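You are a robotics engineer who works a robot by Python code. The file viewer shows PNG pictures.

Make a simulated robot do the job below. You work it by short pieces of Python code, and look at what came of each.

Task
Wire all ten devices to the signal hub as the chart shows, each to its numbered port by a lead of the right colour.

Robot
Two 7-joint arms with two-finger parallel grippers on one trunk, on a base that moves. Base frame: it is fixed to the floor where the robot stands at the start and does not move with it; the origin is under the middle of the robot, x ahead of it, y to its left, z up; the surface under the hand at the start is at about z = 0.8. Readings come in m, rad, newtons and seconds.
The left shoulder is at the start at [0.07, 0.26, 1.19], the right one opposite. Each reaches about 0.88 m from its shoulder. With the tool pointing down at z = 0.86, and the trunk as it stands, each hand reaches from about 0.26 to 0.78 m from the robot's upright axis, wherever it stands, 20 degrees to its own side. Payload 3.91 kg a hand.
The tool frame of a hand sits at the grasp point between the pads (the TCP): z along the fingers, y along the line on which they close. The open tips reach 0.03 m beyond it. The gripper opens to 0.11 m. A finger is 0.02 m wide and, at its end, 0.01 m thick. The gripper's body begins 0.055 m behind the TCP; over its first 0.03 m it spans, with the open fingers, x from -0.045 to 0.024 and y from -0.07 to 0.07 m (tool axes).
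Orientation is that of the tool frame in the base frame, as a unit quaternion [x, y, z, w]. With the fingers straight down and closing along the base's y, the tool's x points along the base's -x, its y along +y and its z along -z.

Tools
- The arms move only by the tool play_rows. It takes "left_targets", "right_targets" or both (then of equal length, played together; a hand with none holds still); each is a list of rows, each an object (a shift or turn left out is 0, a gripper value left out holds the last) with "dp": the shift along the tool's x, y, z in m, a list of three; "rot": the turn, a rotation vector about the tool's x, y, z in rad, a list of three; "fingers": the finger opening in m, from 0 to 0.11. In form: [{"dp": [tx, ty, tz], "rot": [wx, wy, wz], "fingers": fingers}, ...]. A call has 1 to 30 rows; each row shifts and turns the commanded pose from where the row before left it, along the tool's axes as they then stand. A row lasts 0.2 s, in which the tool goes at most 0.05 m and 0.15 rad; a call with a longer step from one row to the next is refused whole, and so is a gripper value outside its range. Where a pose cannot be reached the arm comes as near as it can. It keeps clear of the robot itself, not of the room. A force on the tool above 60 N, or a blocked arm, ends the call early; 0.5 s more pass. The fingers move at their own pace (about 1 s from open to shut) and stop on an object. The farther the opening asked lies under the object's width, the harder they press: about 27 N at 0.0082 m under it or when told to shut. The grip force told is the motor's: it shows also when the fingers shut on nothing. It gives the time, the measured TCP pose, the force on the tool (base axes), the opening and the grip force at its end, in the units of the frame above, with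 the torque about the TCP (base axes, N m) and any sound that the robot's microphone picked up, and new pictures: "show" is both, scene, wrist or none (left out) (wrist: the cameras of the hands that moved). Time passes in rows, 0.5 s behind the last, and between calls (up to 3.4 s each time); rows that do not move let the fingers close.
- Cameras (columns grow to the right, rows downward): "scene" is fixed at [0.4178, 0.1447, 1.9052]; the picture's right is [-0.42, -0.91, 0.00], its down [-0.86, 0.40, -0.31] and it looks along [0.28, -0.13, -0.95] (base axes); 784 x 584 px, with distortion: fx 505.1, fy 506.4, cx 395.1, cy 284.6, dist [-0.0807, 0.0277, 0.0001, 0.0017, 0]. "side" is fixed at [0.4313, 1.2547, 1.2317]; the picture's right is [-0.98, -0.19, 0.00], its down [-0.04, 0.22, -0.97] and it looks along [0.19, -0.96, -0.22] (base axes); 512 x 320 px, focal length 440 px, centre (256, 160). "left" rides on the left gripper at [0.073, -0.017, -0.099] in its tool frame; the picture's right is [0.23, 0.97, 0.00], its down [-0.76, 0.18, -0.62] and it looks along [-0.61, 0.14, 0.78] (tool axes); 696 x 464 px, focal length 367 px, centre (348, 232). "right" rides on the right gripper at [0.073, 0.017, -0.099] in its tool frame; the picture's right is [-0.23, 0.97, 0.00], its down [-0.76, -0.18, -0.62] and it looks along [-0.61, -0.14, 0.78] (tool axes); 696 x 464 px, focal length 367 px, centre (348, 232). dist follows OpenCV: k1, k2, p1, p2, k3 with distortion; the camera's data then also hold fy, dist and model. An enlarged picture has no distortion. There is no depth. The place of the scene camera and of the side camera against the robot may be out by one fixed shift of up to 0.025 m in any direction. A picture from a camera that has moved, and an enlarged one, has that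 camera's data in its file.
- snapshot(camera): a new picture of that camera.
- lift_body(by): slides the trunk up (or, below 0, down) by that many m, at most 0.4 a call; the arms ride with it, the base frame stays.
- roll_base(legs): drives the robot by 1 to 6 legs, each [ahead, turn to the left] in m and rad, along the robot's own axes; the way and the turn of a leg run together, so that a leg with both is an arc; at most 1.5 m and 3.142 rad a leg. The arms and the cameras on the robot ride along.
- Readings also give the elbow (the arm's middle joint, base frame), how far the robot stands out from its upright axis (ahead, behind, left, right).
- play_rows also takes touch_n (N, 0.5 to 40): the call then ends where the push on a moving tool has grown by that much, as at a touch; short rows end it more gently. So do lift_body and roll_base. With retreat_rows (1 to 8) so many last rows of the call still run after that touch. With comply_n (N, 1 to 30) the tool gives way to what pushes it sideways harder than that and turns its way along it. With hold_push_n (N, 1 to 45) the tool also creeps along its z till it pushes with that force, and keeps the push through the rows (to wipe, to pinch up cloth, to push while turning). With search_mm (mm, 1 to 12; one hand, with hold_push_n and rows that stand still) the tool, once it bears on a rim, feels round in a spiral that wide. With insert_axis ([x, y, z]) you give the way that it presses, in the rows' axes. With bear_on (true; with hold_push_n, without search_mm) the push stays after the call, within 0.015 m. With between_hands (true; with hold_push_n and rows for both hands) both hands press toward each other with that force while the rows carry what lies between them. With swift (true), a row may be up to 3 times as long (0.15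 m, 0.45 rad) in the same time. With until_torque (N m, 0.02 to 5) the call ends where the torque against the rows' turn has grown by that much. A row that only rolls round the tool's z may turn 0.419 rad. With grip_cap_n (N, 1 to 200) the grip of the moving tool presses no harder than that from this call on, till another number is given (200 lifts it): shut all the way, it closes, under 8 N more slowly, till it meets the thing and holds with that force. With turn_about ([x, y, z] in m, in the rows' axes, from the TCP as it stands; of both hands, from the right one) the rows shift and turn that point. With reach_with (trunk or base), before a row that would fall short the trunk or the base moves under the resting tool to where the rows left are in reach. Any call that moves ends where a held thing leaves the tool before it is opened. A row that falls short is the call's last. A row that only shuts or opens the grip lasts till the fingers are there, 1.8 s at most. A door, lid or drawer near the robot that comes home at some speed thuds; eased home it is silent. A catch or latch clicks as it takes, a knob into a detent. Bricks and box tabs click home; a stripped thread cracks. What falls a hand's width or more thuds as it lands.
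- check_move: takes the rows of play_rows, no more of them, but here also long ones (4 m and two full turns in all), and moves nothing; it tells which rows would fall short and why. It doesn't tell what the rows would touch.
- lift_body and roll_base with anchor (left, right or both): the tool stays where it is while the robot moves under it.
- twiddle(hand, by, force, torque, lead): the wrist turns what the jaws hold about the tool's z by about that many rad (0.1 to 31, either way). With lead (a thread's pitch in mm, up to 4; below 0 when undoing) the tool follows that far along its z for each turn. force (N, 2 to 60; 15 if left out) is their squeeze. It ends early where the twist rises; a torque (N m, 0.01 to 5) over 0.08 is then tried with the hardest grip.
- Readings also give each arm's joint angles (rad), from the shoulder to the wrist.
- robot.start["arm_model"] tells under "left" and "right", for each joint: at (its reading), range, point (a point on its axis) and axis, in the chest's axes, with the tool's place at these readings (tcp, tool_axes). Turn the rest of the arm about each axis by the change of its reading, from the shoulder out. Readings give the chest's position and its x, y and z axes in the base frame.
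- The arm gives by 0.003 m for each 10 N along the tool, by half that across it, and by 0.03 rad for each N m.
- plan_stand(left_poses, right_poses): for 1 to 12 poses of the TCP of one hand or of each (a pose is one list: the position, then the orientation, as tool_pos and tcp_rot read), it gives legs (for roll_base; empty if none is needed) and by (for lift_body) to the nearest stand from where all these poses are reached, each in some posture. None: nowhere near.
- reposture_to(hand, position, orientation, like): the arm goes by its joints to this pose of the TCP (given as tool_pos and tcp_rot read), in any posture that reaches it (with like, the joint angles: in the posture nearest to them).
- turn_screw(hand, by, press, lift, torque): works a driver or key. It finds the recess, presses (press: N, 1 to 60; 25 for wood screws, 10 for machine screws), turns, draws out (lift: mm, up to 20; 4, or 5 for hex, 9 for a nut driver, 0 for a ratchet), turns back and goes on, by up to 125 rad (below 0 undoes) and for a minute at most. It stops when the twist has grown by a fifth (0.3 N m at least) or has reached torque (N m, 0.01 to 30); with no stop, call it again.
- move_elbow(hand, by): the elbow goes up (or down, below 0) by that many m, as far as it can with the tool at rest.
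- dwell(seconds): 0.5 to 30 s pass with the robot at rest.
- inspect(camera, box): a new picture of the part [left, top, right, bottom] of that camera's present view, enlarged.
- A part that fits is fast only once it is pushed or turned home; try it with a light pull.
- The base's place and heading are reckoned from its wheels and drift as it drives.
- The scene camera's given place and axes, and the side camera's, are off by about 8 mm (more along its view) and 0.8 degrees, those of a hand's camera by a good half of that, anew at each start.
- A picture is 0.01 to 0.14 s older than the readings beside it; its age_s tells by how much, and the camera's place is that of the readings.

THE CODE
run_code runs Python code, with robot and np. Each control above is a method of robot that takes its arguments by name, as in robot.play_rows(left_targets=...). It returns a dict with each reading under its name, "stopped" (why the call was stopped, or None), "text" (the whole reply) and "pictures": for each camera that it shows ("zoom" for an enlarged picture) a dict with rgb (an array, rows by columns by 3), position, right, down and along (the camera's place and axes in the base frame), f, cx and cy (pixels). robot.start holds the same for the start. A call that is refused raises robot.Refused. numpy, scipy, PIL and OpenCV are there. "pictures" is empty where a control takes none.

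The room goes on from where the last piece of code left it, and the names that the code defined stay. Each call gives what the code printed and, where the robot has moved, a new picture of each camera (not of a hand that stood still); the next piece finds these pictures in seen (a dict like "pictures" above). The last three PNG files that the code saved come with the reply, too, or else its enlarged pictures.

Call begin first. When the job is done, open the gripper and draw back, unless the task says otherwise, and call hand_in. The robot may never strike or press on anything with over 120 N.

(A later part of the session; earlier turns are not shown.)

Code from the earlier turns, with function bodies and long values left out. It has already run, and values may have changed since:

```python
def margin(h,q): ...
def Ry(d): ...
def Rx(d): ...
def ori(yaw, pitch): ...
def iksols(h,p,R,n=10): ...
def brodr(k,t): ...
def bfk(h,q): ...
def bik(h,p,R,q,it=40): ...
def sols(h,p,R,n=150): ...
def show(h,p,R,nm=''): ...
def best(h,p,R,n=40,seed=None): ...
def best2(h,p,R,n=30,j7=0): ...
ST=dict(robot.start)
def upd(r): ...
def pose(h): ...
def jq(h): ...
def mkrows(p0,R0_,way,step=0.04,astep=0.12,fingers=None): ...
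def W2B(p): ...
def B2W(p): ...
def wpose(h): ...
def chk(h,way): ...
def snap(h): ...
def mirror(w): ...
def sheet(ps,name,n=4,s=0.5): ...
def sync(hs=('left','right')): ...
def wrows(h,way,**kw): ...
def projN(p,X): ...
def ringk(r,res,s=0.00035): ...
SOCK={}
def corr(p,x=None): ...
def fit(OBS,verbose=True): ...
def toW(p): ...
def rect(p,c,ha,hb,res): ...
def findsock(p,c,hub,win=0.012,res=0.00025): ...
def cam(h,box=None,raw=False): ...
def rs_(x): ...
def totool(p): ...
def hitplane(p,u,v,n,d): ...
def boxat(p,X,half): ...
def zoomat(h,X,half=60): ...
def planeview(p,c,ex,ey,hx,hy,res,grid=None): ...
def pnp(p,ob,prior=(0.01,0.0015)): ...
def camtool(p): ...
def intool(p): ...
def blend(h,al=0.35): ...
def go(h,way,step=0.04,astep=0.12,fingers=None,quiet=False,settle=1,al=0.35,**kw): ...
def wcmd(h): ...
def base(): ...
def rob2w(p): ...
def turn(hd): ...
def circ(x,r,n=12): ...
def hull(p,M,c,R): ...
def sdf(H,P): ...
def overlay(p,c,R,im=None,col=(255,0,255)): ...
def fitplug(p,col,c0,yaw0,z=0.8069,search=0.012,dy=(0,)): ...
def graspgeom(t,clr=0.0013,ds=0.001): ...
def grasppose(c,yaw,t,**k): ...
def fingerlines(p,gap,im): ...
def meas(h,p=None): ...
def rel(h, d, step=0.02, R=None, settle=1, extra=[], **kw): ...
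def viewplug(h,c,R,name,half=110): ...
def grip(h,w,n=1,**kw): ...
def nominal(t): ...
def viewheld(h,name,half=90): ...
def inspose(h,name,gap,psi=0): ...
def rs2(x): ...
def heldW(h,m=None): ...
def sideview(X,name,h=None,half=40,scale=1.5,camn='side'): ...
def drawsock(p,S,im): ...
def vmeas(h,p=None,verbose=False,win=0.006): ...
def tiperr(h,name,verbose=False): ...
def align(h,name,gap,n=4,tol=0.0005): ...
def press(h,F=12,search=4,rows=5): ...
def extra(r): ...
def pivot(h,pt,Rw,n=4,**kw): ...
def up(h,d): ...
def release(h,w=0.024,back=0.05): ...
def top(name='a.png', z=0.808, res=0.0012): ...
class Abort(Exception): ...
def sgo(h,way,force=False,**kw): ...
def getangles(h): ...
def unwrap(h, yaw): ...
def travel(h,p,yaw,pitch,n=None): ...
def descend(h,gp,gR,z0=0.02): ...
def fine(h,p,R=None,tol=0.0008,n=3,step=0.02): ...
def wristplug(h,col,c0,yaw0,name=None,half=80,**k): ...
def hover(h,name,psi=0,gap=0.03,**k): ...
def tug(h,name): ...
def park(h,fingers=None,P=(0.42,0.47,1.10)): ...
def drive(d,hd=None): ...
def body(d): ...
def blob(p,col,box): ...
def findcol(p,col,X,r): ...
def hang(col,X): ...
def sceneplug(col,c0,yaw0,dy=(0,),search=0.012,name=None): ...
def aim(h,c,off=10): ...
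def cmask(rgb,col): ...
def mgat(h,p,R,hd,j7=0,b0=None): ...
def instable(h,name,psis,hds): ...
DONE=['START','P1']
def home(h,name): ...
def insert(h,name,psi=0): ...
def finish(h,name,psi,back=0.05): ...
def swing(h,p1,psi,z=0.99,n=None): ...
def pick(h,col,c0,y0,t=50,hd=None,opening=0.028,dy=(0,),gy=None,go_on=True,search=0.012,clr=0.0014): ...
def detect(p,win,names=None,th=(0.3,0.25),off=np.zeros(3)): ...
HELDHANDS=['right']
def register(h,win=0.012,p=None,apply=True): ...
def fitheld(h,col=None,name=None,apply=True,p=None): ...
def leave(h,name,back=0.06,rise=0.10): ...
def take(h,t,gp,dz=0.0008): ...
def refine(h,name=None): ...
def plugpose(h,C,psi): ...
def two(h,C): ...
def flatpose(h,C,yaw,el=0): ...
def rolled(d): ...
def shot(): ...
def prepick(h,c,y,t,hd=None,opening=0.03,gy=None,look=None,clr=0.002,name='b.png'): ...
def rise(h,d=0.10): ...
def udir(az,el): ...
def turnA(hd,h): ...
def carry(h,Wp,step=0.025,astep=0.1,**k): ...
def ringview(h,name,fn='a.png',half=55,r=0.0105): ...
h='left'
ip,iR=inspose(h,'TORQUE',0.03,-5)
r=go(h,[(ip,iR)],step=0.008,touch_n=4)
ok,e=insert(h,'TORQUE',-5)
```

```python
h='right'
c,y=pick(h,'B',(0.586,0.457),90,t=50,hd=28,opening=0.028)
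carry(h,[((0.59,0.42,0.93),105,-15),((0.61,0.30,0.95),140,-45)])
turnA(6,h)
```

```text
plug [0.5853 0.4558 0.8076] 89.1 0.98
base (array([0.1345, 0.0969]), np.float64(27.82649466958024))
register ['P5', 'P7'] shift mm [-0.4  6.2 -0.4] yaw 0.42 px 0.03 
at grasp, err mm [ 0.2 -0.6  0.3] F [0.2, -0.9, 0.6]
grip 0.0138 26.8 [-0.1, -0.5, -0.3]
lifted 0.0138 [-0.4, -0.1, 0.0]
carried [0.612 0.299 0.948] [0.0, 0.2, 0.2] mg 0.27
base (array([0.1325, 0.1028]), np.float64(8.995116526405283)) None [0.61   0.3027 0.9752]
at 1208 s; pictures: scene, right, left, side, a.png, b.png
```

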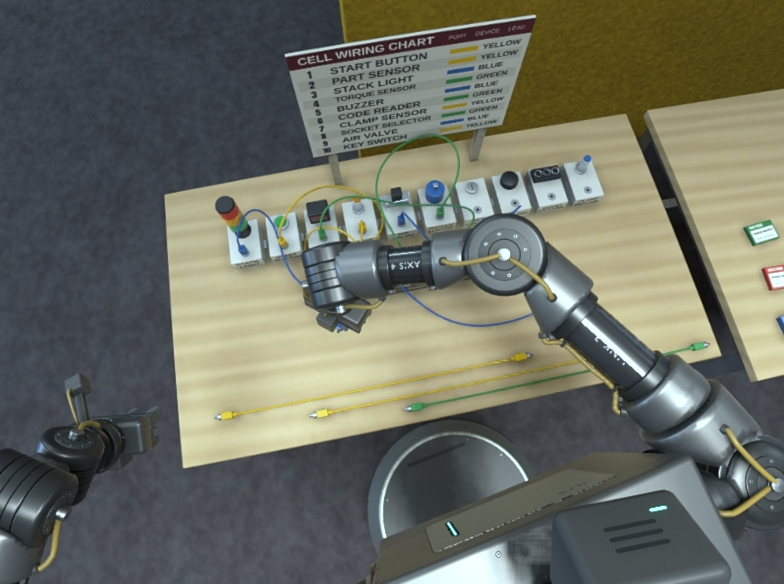

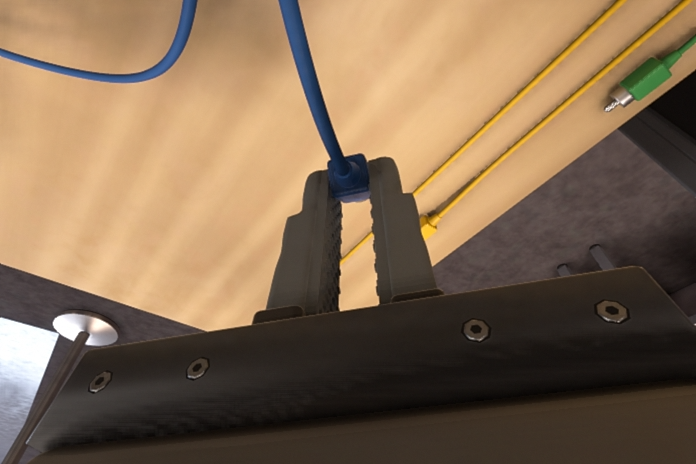

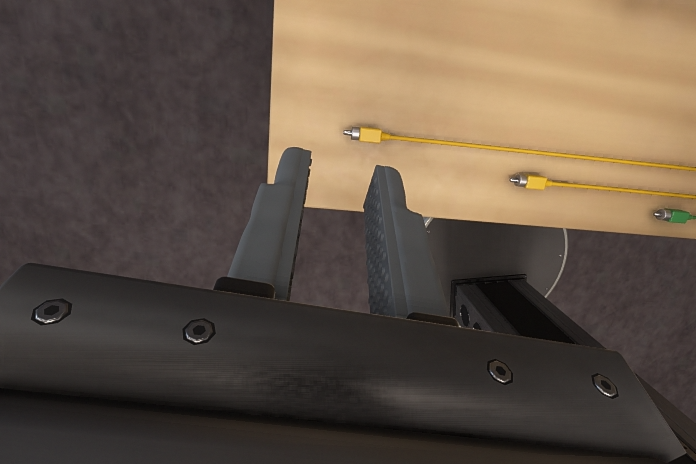

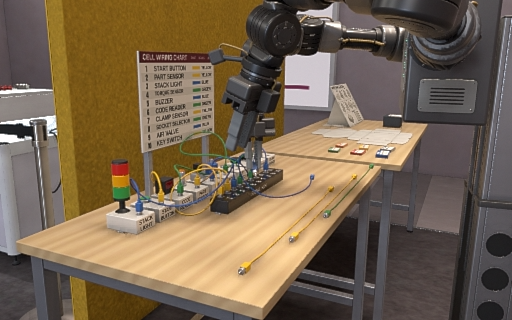

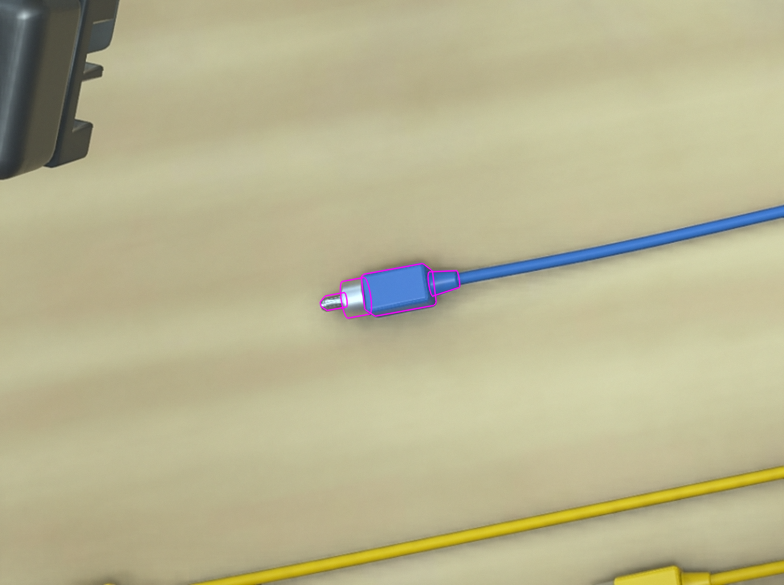

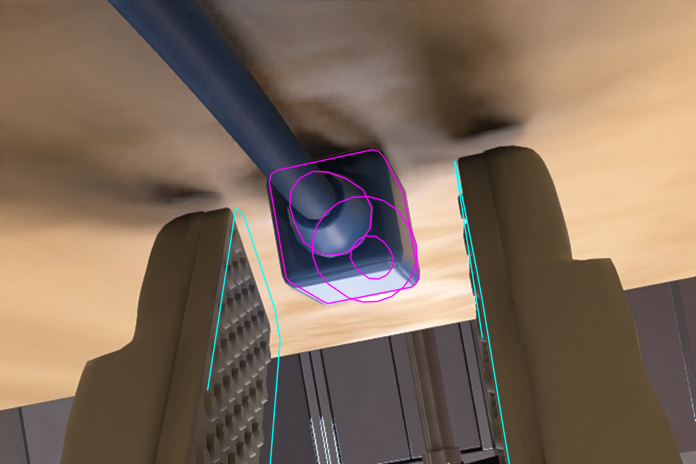

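```python
carry(h,[((0.64,0.19,0.94),172,-75)])
sgo(h,[plugpose(h,(0.67,0.11,0.93),5)],step=0.02,astep=0.08)
register(h,win=0.016)
refine(h,'a.png')
sideview(np.array([0.68,0.08,0.90]),'b.png',h,half=60);
```

```text
carried [0.64 0.19 0.94] [-1.1, 0.0, -0.1] mg 0.14
register ['P5', 'P7', 'P8'] shift mm [-1.  -3.6 -0. ] yaw -0.12 px 0.01 
held fit dy -0.50 dz -0.16 pitch -1.5 scores 0.51 0.37
at 1212 s; pictures: scene, right, side, a.png, b.png
```

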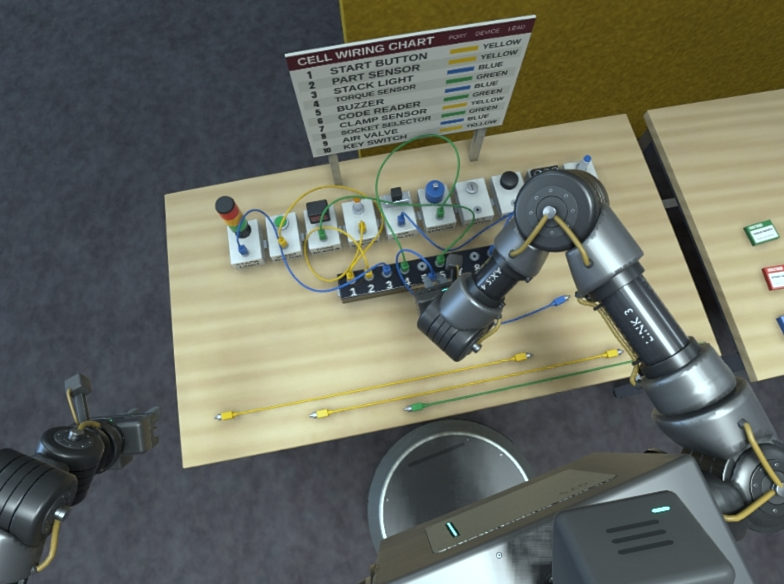

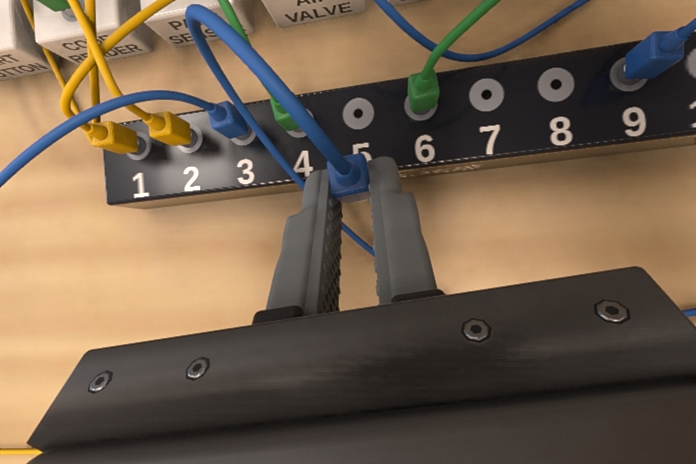

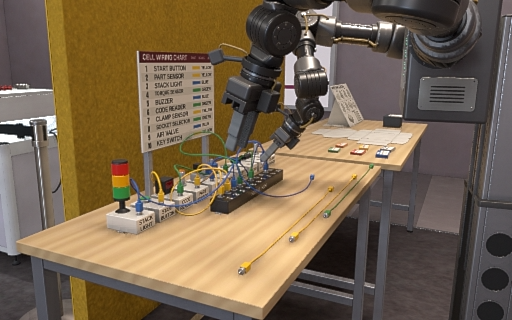

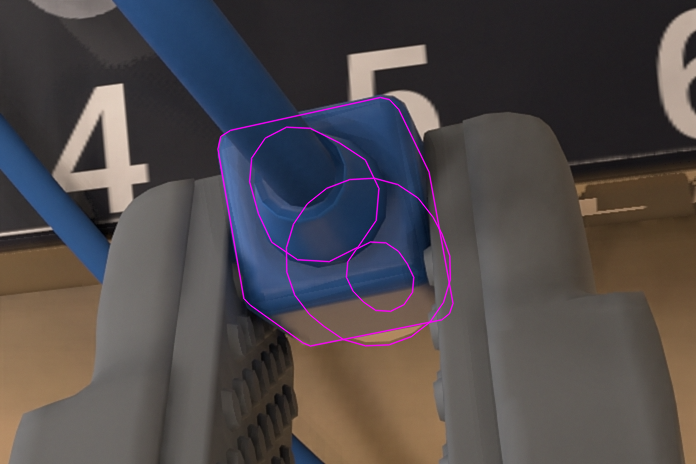

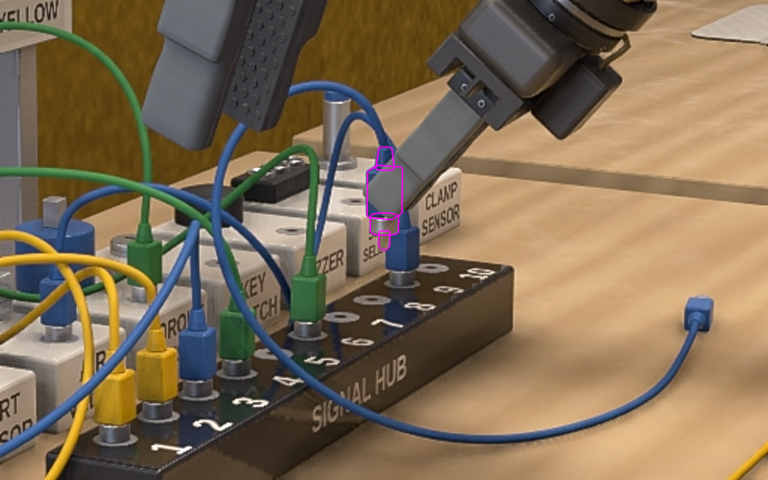

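```python
hover(h,'P5',3,0.012)
sideview(heldW(h)[0],'b.png',h,half=30);
print(tiperr(h,'P5',True),ST[h+'_force'],margin(h,jq(h)))
```

```text
vmeas ['P7', 'P8'] [-0.3 -0.7  0.2] [-0.    0.    0.02]
(array([0.0003, 0.0005, 0.0097]), array([-0.0014,  0.0006, -1.    ])) [-0.7, -0.6, 0.3] 0.3386300000000002
at 1213 s; pictures: scene, right, side, b.png
```

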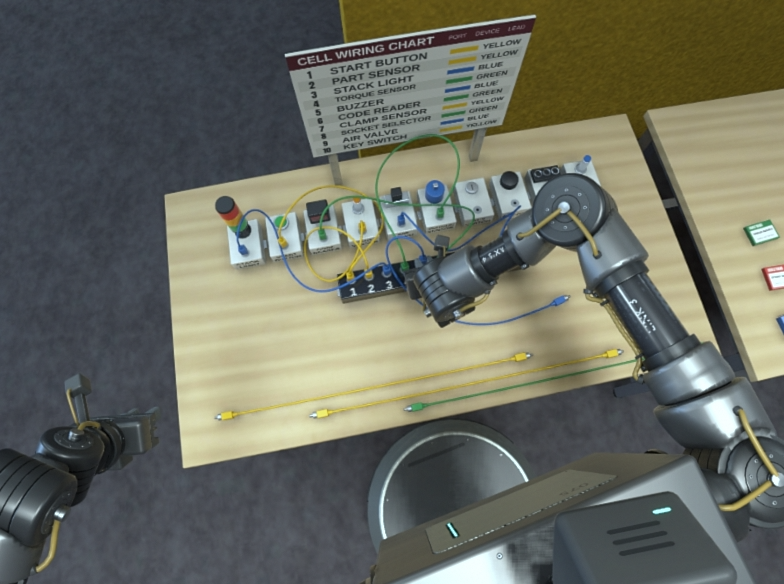

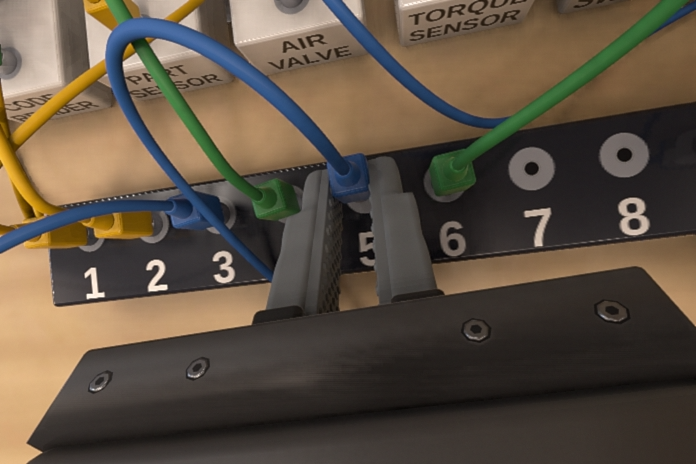

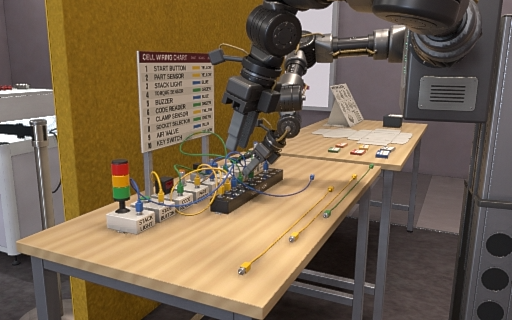

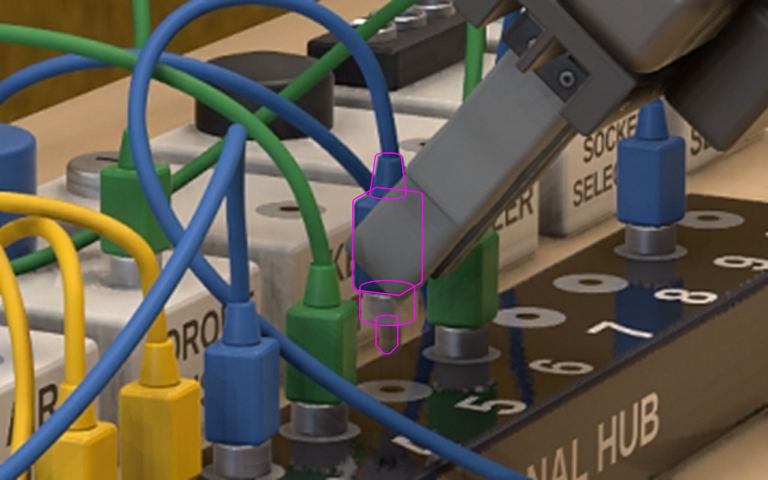

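```python
finish(h,'P5',3)
park(h);top();print(DONE)
```

```text
vmeas ['P7', 'P8'] [-1.2  1.5  1. ] [-0.01  0.    0.01]
tip-sock mm [-0.44 -0.19  4.33] axis [-0.002  0.001 -1.   ]
pre-push [-0.1  0.  -3.5] [ 0.007  0.005 -1.   ] [-0.3, 0.5, 7.1] 
push 16 [ 0.  -0.  -8.9] [ 0.013  0.003 -1.   ] [-0.9, 0.4, 16.0] heard: snap
Traceback (most recent call last):
  File "code132", line 1, in <module>
    finish(h,'P5',3)
    ~~~~~~^^^^^^^^^^
  File "code63", line 20, in finish
    leave(h,name,back)
    ~~~~~^^^^^^^^^^^^^
  File "code74", line 3, in leave
    tug(h,name);release(h,back=back);DONE.append(name)
    ~~~^^^^^^^^
  File "code36", line 19, in tug
    e,ax=tiperr(h,name);F=ST[h+'_mean force'];print('tug',F,'tip',(e*1000).round(1),extra(r))
                                                                                          ^
UnboundLocalError: cannot access local variable 'r' where it is not associated with a value
at 1221 s; pictures: scene, right, side
```

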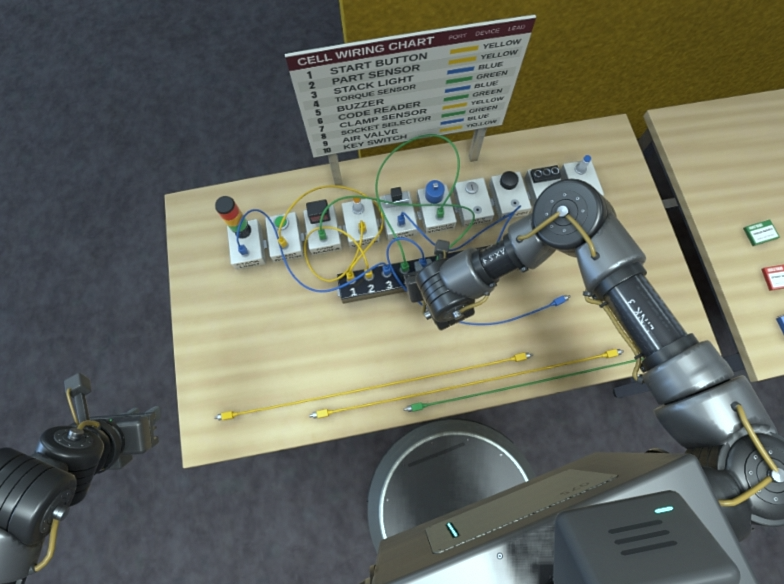

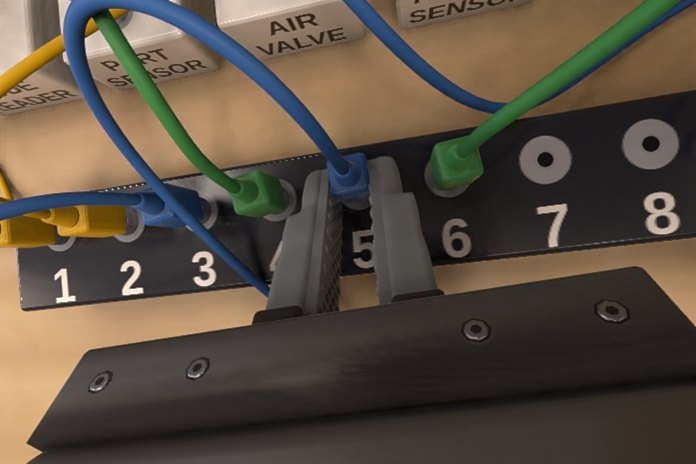

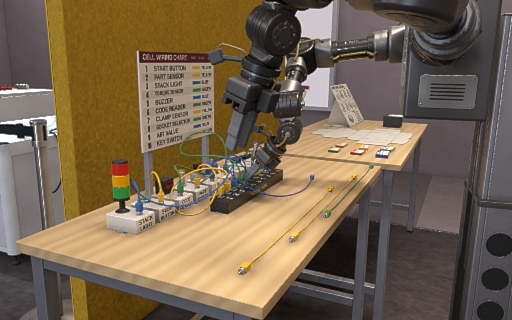

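```python
def tug(h,name,first=True):
    if first:
        Fz=ST[h+'_force'][2];r=up(h,max(0.001,Fz/1800*0.65))
    else: r=upd(robot.dwell(seconds=0.6))
    for i in range(8):
        Fz=ST[h+'_mean force'][2]
        if Fz<-2:break
        r=up(h,float(np.clip((Fz+3)/2200,0.0008,0.003)))
    e,ax=tiperr(h,name);F=ST[h+'_mean force'];print('tug',F,'tip',(e*1000).round(1),extra(r))
    if F[2]>-1.5 or e[2]>-0.0065: raise Abort('tug failed')
    up(h,-0.0015)
tug(h,'P5',first=False)
release(h,back=0.05);DONE.append('P5');HELDHANDS.remove(h)
rise(h);park(h);top();print(DONE,HELDHANDS)
```

```text
tug [0.52, 2.15, -3.24] tip [-0.   0.1 -8.7] 
released 0.0242 [0.8, 0.0, 0.4] 
['START', 'P1', 'P9', 'AIR', 'PART', 'P2', 'CODE', 'P6', 'P3', 'STACK', 'P4', 'TORQUE', 'P5'] []
at 1232 s; pictures: scene, right, side, a.png
```

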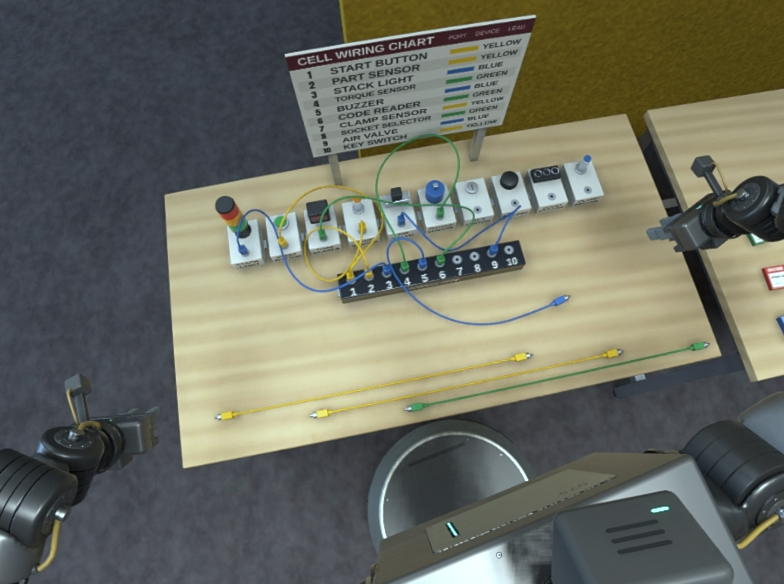

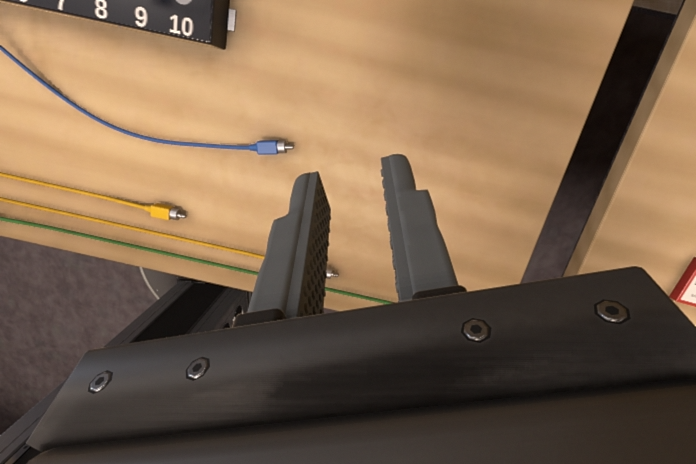

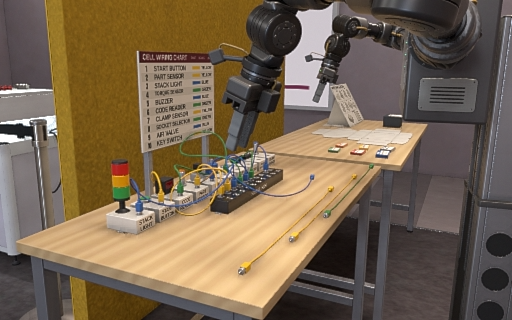

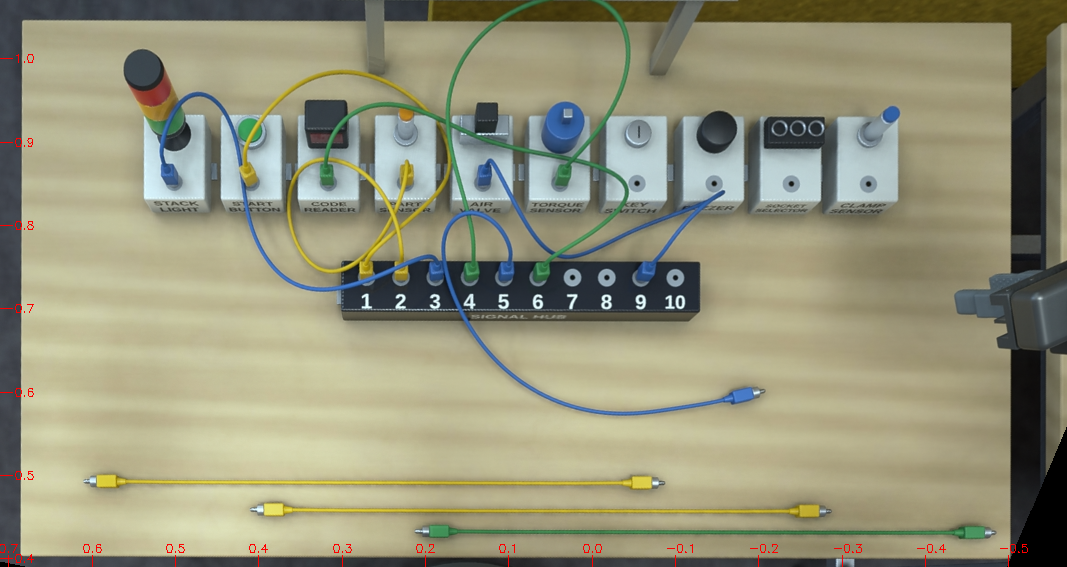

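```python
h='left'
c,y=pick(h,'B',(0.596,-0.18),-78,t=52,hd=-28,opening=0.028,dy=(-6,0,6))
carry(h,[((0.57,-0.15,0.95),268,-5),((0.52,-0.02,1.02),228,-15)])
turnA(-10,h)
carry(h,[((0.53,0.18,1.08),192,-20),((0.57,0.27,1.19),182,-15)])
sideview(np.array([0.68,0.15,0.98]),'b.png',half=80);
```

```text
plug [ 0.5957 -0.1797  0.8076] -76.9 0.99
base (array([0.1359, 0.0958]), np.float64(-26.87792540056841))
register 5 shift mm [-3.  -4.2 -0.8] yaw -0.59 px 0.02 
at grasp, err mm [ 0.9  0.6 -0.3] F [0.1, 0.8, 1.8]
grip 0.0139 27.8 [-0.8, 0.3, 0.5]
lifted 0.0139 [0.8, 0.0, 0.1]
carried [ 0.52  -0.018  1.02 ] [-0.2, -0.8, 0.0] mg 0.33
base (array([0.1362, 0.0989]), np.float64(-9.876945713540774)) None [ 0.5285 -0.0111  1.0409]
carried [0.57  0.271 1.19 ] [-0.9, -0.4, -0.2] mg 0.17
at 1259 s; pictures: scene, right, left, side, a.png, b.png
```

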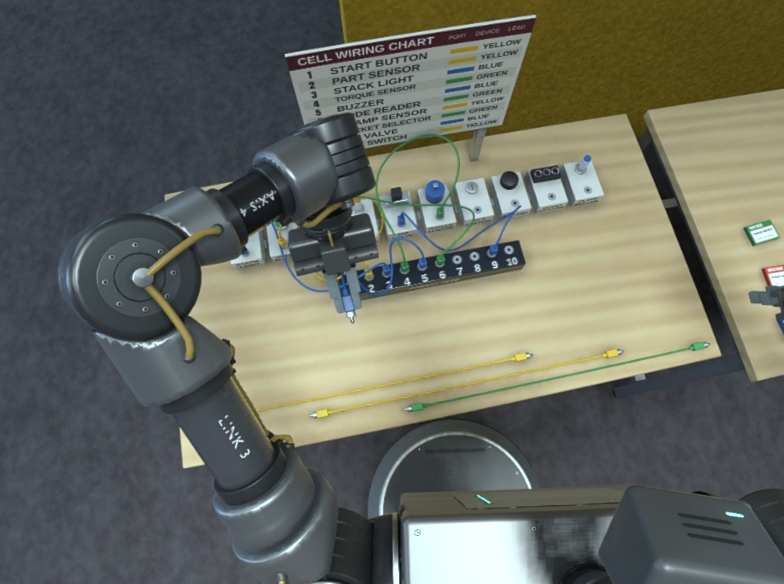

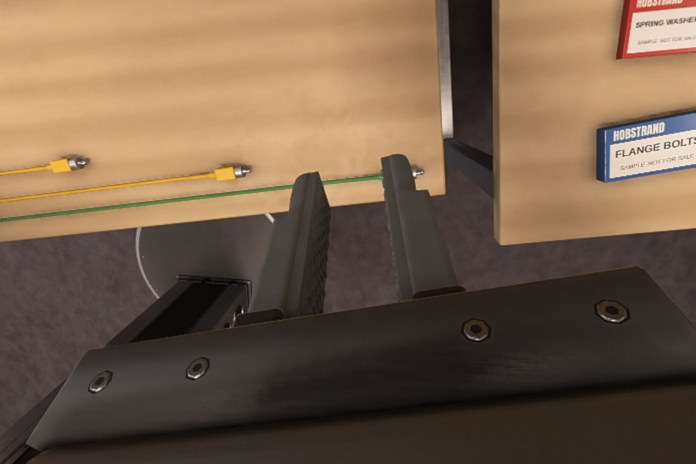

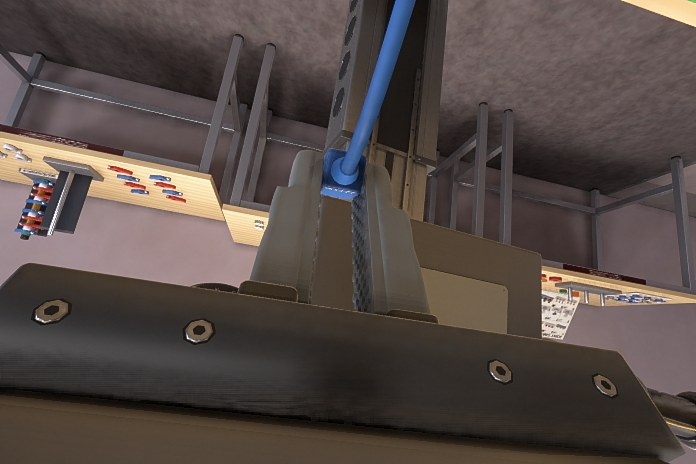

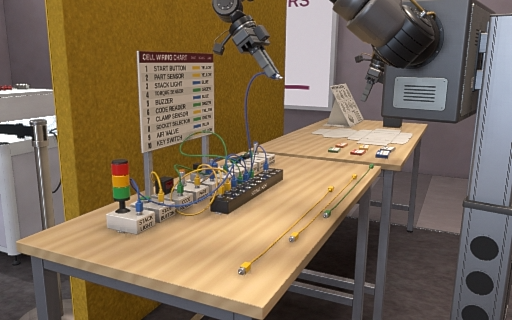

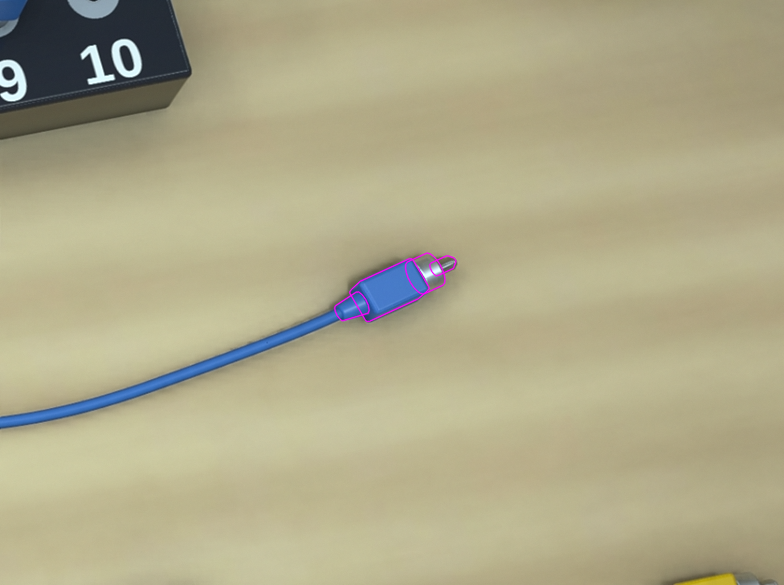

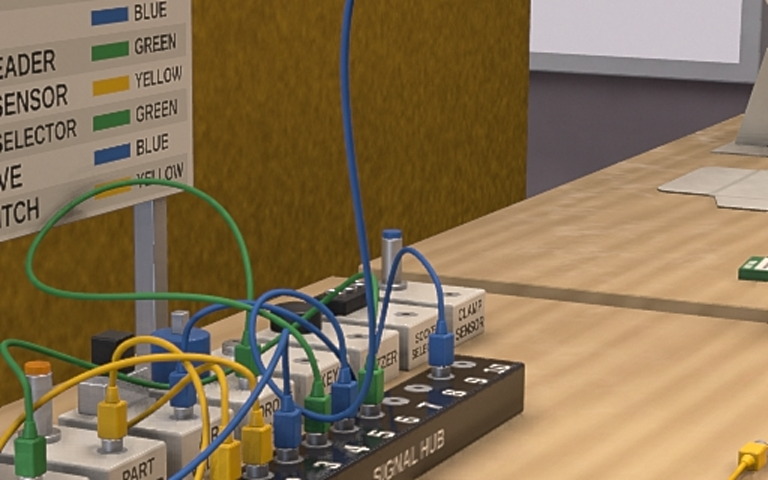

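```python
turnA(10,h)
carry(h,[((0.60,0.38,1.19),175,-18),((0.63,0.47,1.17),170,-22)],step=0.015)
print(np.linalg.norm(heldW(h)[0]-(SOCK['P5']+[0,0,0.0375])))
sideview(np.array([0.68,0.22,0.98]),'b.png',half=80);
```

```text
base (array([0.1323, 0.0984]), np.float64(7.0826050223315935)) None [0.5829 0.2738 1.2115]
CHECK left hand would fall short: row 1, 2 (row 1: joint 3 at its end (1 is at the shoulder); short by 0.096 m and 0.14 rad; the last pose is in reach with the trunk moved by -0.05 m; with reach_with the robot looks for a place from which the rows are in reach)
Traceback (most recent call last):
  File "code135", line 2, in <module>
    carry(h,[((0.60,0.38,1.19),175,-18),((0.63,0.47,1.17),170,-22)],step=0.015)
    ~~~~~^^^^^^^^^^^^^^^^^^^^^^^^^^^^^^^^^^^^^^^^^^^^^^^^^^^^^^^^^^^^^^^^^^^^^^
  File "code113", line 3, in carry
    r=sgo(h,way,step=step,astep=astep,**k);print('carried',heldW(h,wpose(h))[0].round(3),ST[h+'_force'],'mg %.2f'%margin(h,jq(h)));return r
  File "code31", line 6, in sgo
    if not force: raise Abort('reach')
                  ^^^^^^^^^^^^^^^^^^^^
Abort: reach
at 1262 s; pictures: scene, right, left, side
```

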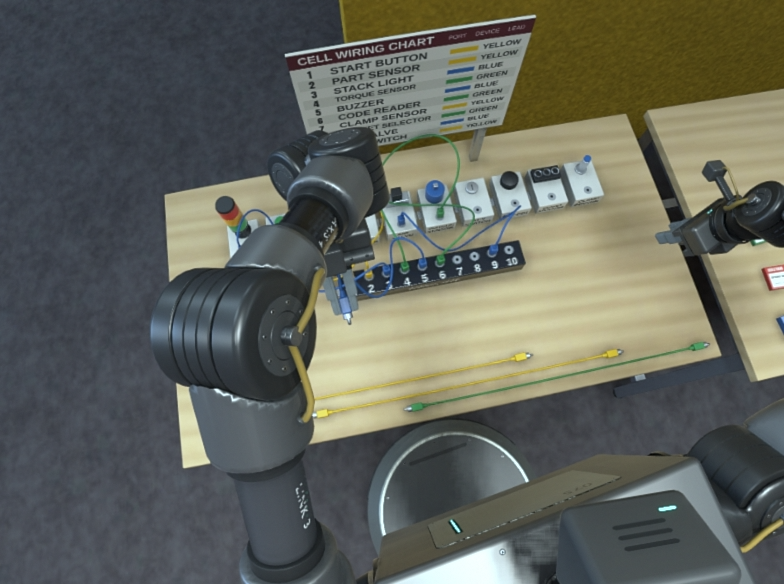

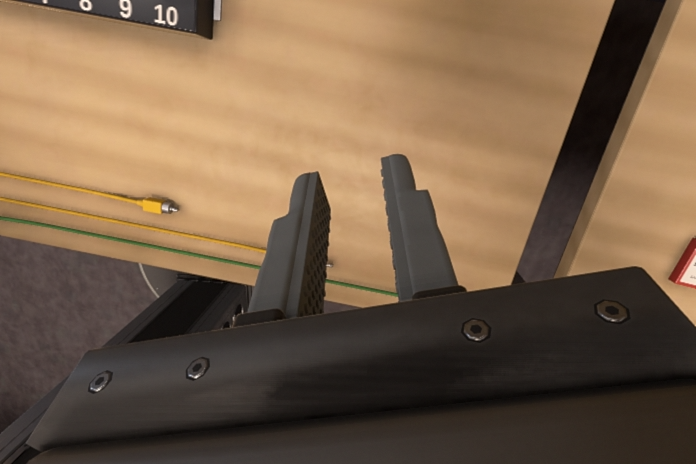

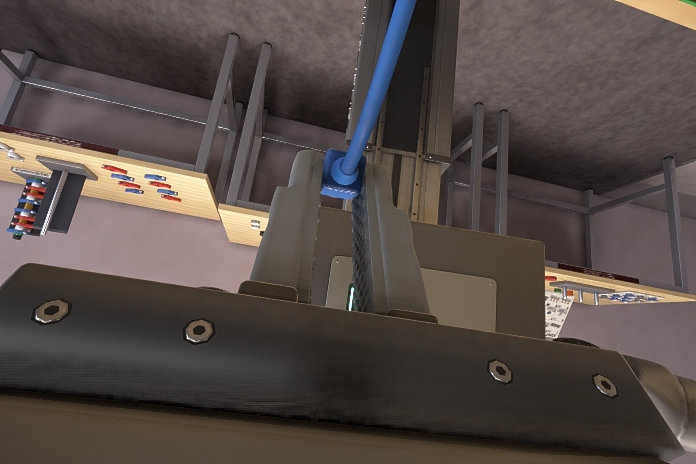

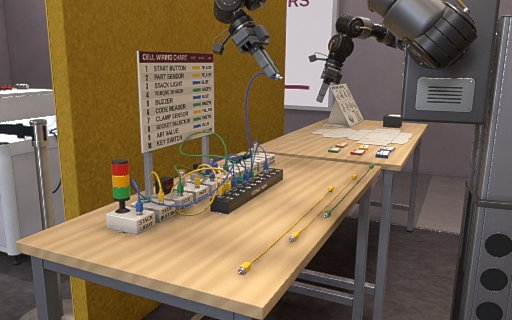

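```python
print(jq(h))
Wp=[((0.57,0.32,1.13),184,-30),((0.59,0.42,1.09),182,-40),((0.62,0.52,1.05),180,-48)]
carry(h,Wp,step=0.015)
print(np.linalg.norm(heldW(h)[0]-(SOCK['P5']+[0,0,0.0375])))
sideview(np.array([0.68,0.22,0.96]),'b.png',half=80);
```

```text
[ 2.292 -0.099 -2.525  1.401 -1.199  1.492 -0.641]
carried [0.62  0.52  1.051] [-0.5, -0.4, 0.0] mg 0.26
0.4579534741888542
at 1267 s; pictures: scene, left, side, b.png
```

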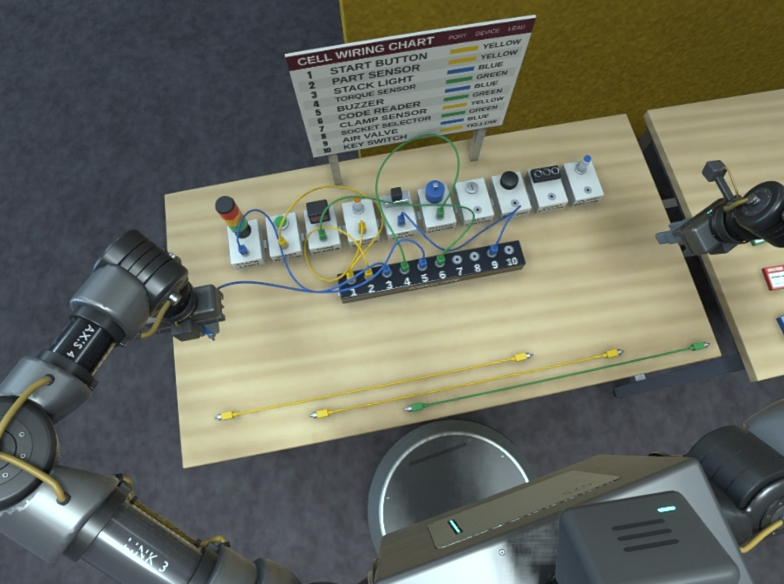

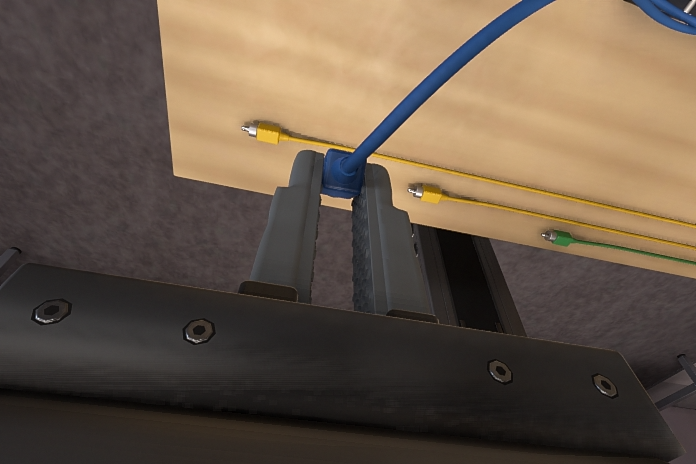

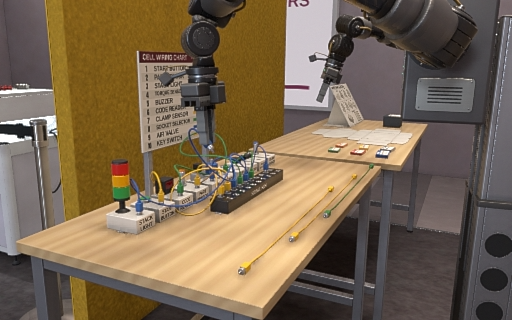

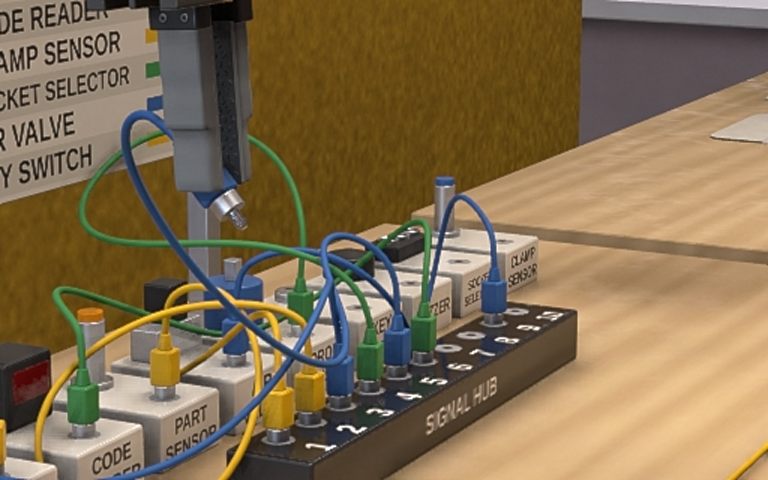

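```python
A5=SOCK['P5']+[0,0,0.0375]
Wp=[((0.61,0.55,1.11),182,-48),((0.61,0.57,1.15),185,-48)]
carry(h,Wp,step=0.008,touch_n=2.5)
print(np.linalg.norm(heldW(h)[0]-A5))
sideview(np.array([0.70,0.2,0.94]),'b.png',half=60);
```

```text
carried [0.61  0.571 1.152] [0.3, 1.1, -1.6] mg 0.06
0.5488911685988915
at 1273 s; pictures: scene, left, side, b.png
```

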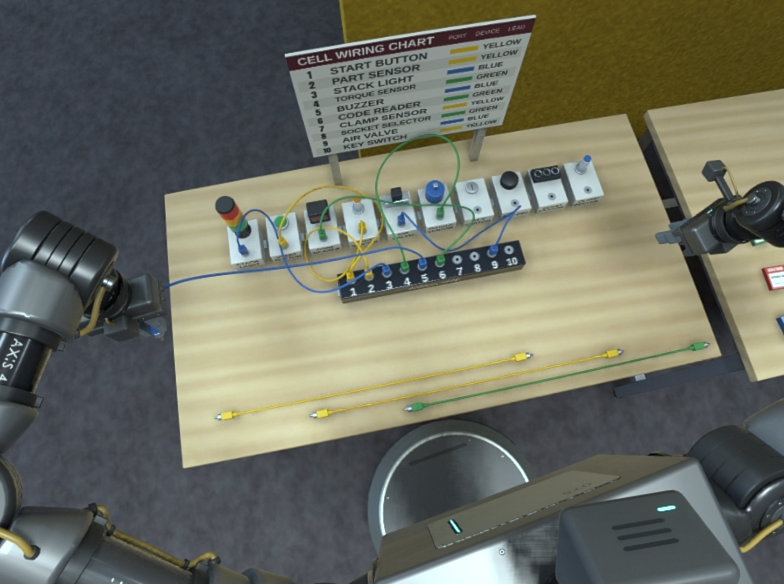

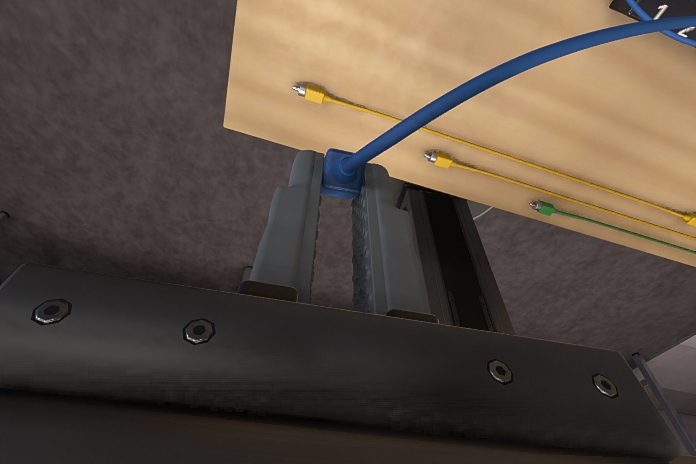

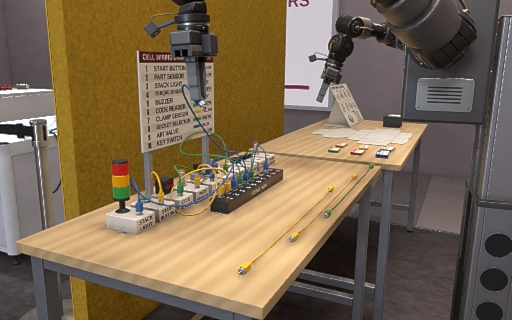

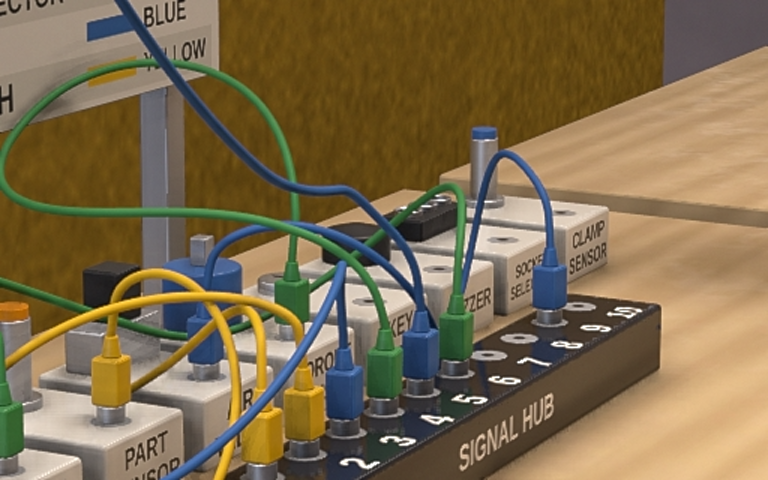

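```python
carry(h,[((0.69,0.50,1.12),187,-55),((0.75,0.34,1.12),190,-60)],step=0.02)
turnA(-12,h)
carry(h,[((0.79,0.15,1.13),185,-62)],step=0.02)
sideview(np.array([0.82,0.1,1.0]),'b.png',half=75);
```

```text
carried [0.75  0.34  1.119] [-0.7, -0.8, -0.5] mg 0.25
base (array([0.1295, 0.0965]), np.float64(-11.939593776011737)) None [0.7425 0.3369 1.1446]
carried [0.789 0.151 1.128] [0.2, 0.3, -0.4] mg 0.20
at 1284 s; pictures: scene, right, left, side, b.png
```

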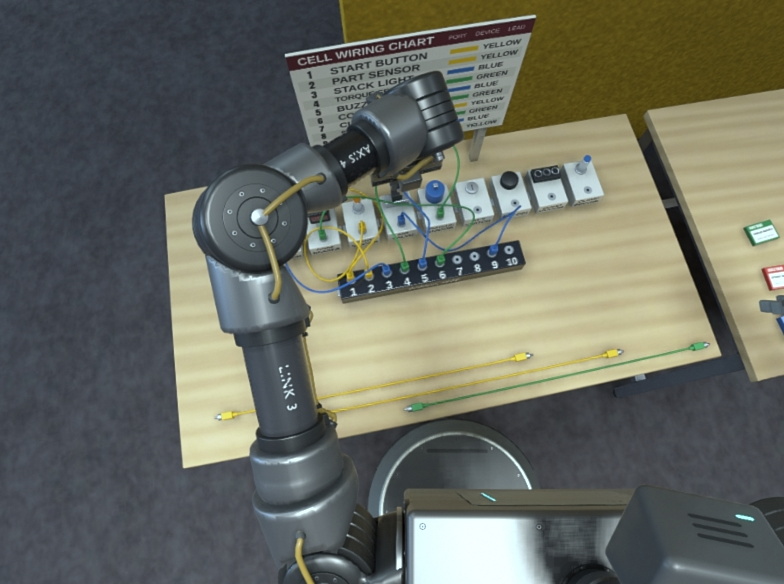

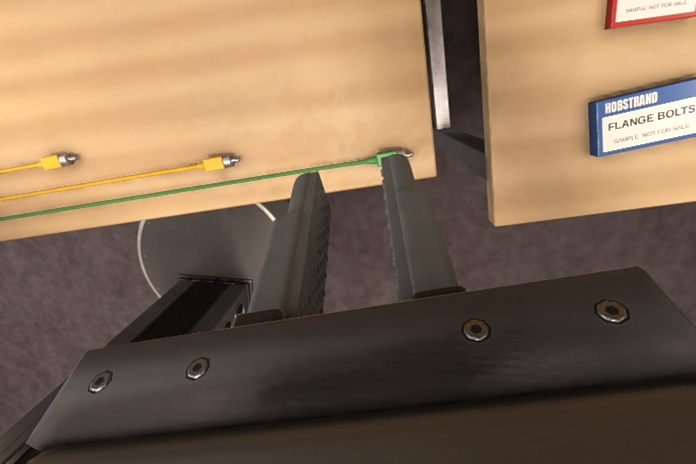

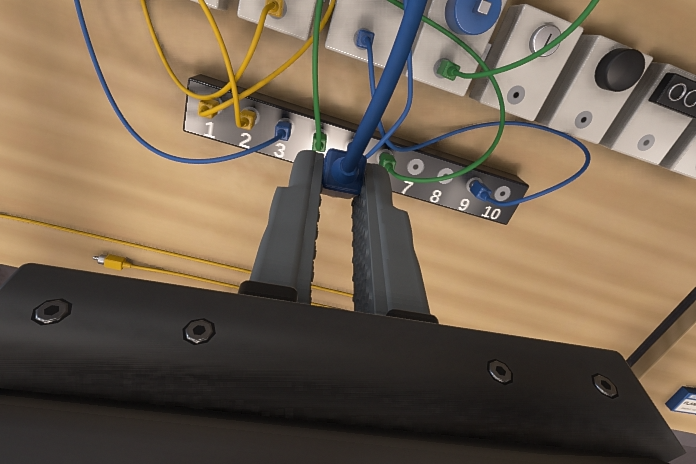

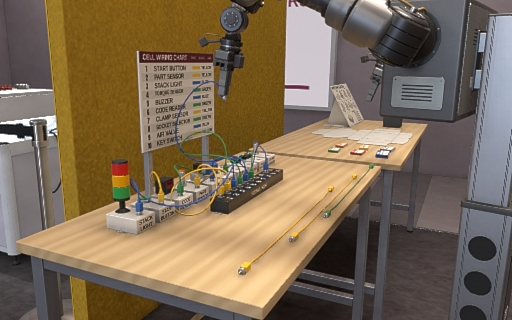

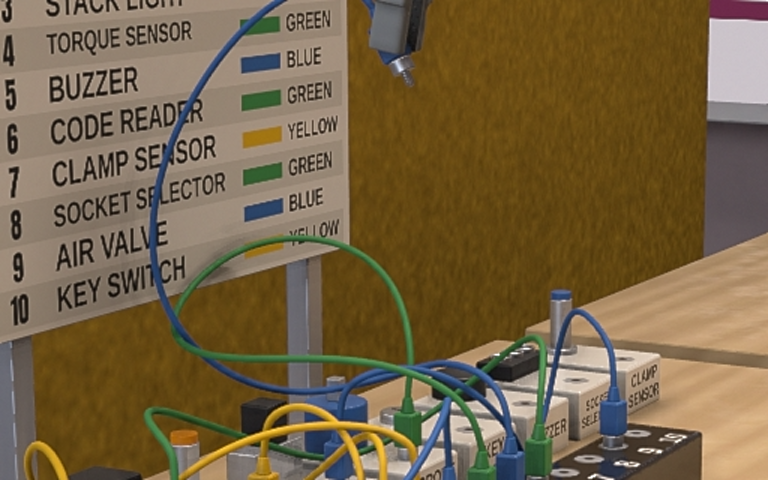

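```python
instable(h,'BUZZER',[-15,0,10,20],[-40,-32,-25,-15])
carry(h,[((0.80,0.03,1.13),180,-66)],step=0.02)
turnA(-29,h)
carry(h,[((0.80,-0.07,1.10),178,-72),((0.80,-0.14,1.03),180,-85)],step=0.02)
register(h,win=0.016)
refine(h,'a.png')
sideview(np.array([0.82,-0.05,0.97]),'b.png',h,half=65);
```

```text
BUZZER hd [-40, -32, -25, -15]
 psi -15 [0.51, 0.64, 0.51, 0.23]
 psi 0 [0.48, 0.49, 0.39, 0.01]
 psi 10 [0.38, 0.49, 0.31, -1.0]
 psi 20 [0.24, 0.42, 0.17, -1.0]
carried [0.799 0.03  1.131] [-0.4, -1.1, 0.3] mg 0.22
base (array([0.1299, 0.1008]), np.float64(-28.899144511884103)) None [0.7912 0.0348 1.1546]
carried [ 0.8   -0.139  1.029] [-0.5, 0.3, -0.8] mg 0.30
register 6 shift mm [-0.2 -2.9  0.4] yaw -0.33 px 0.04 
held fit dy 0.21 dz 0.33 pitch -2.1 scores 0.50 0.31
at 1292 s; pictures: scene, right, left, side, a.png, b.png
```

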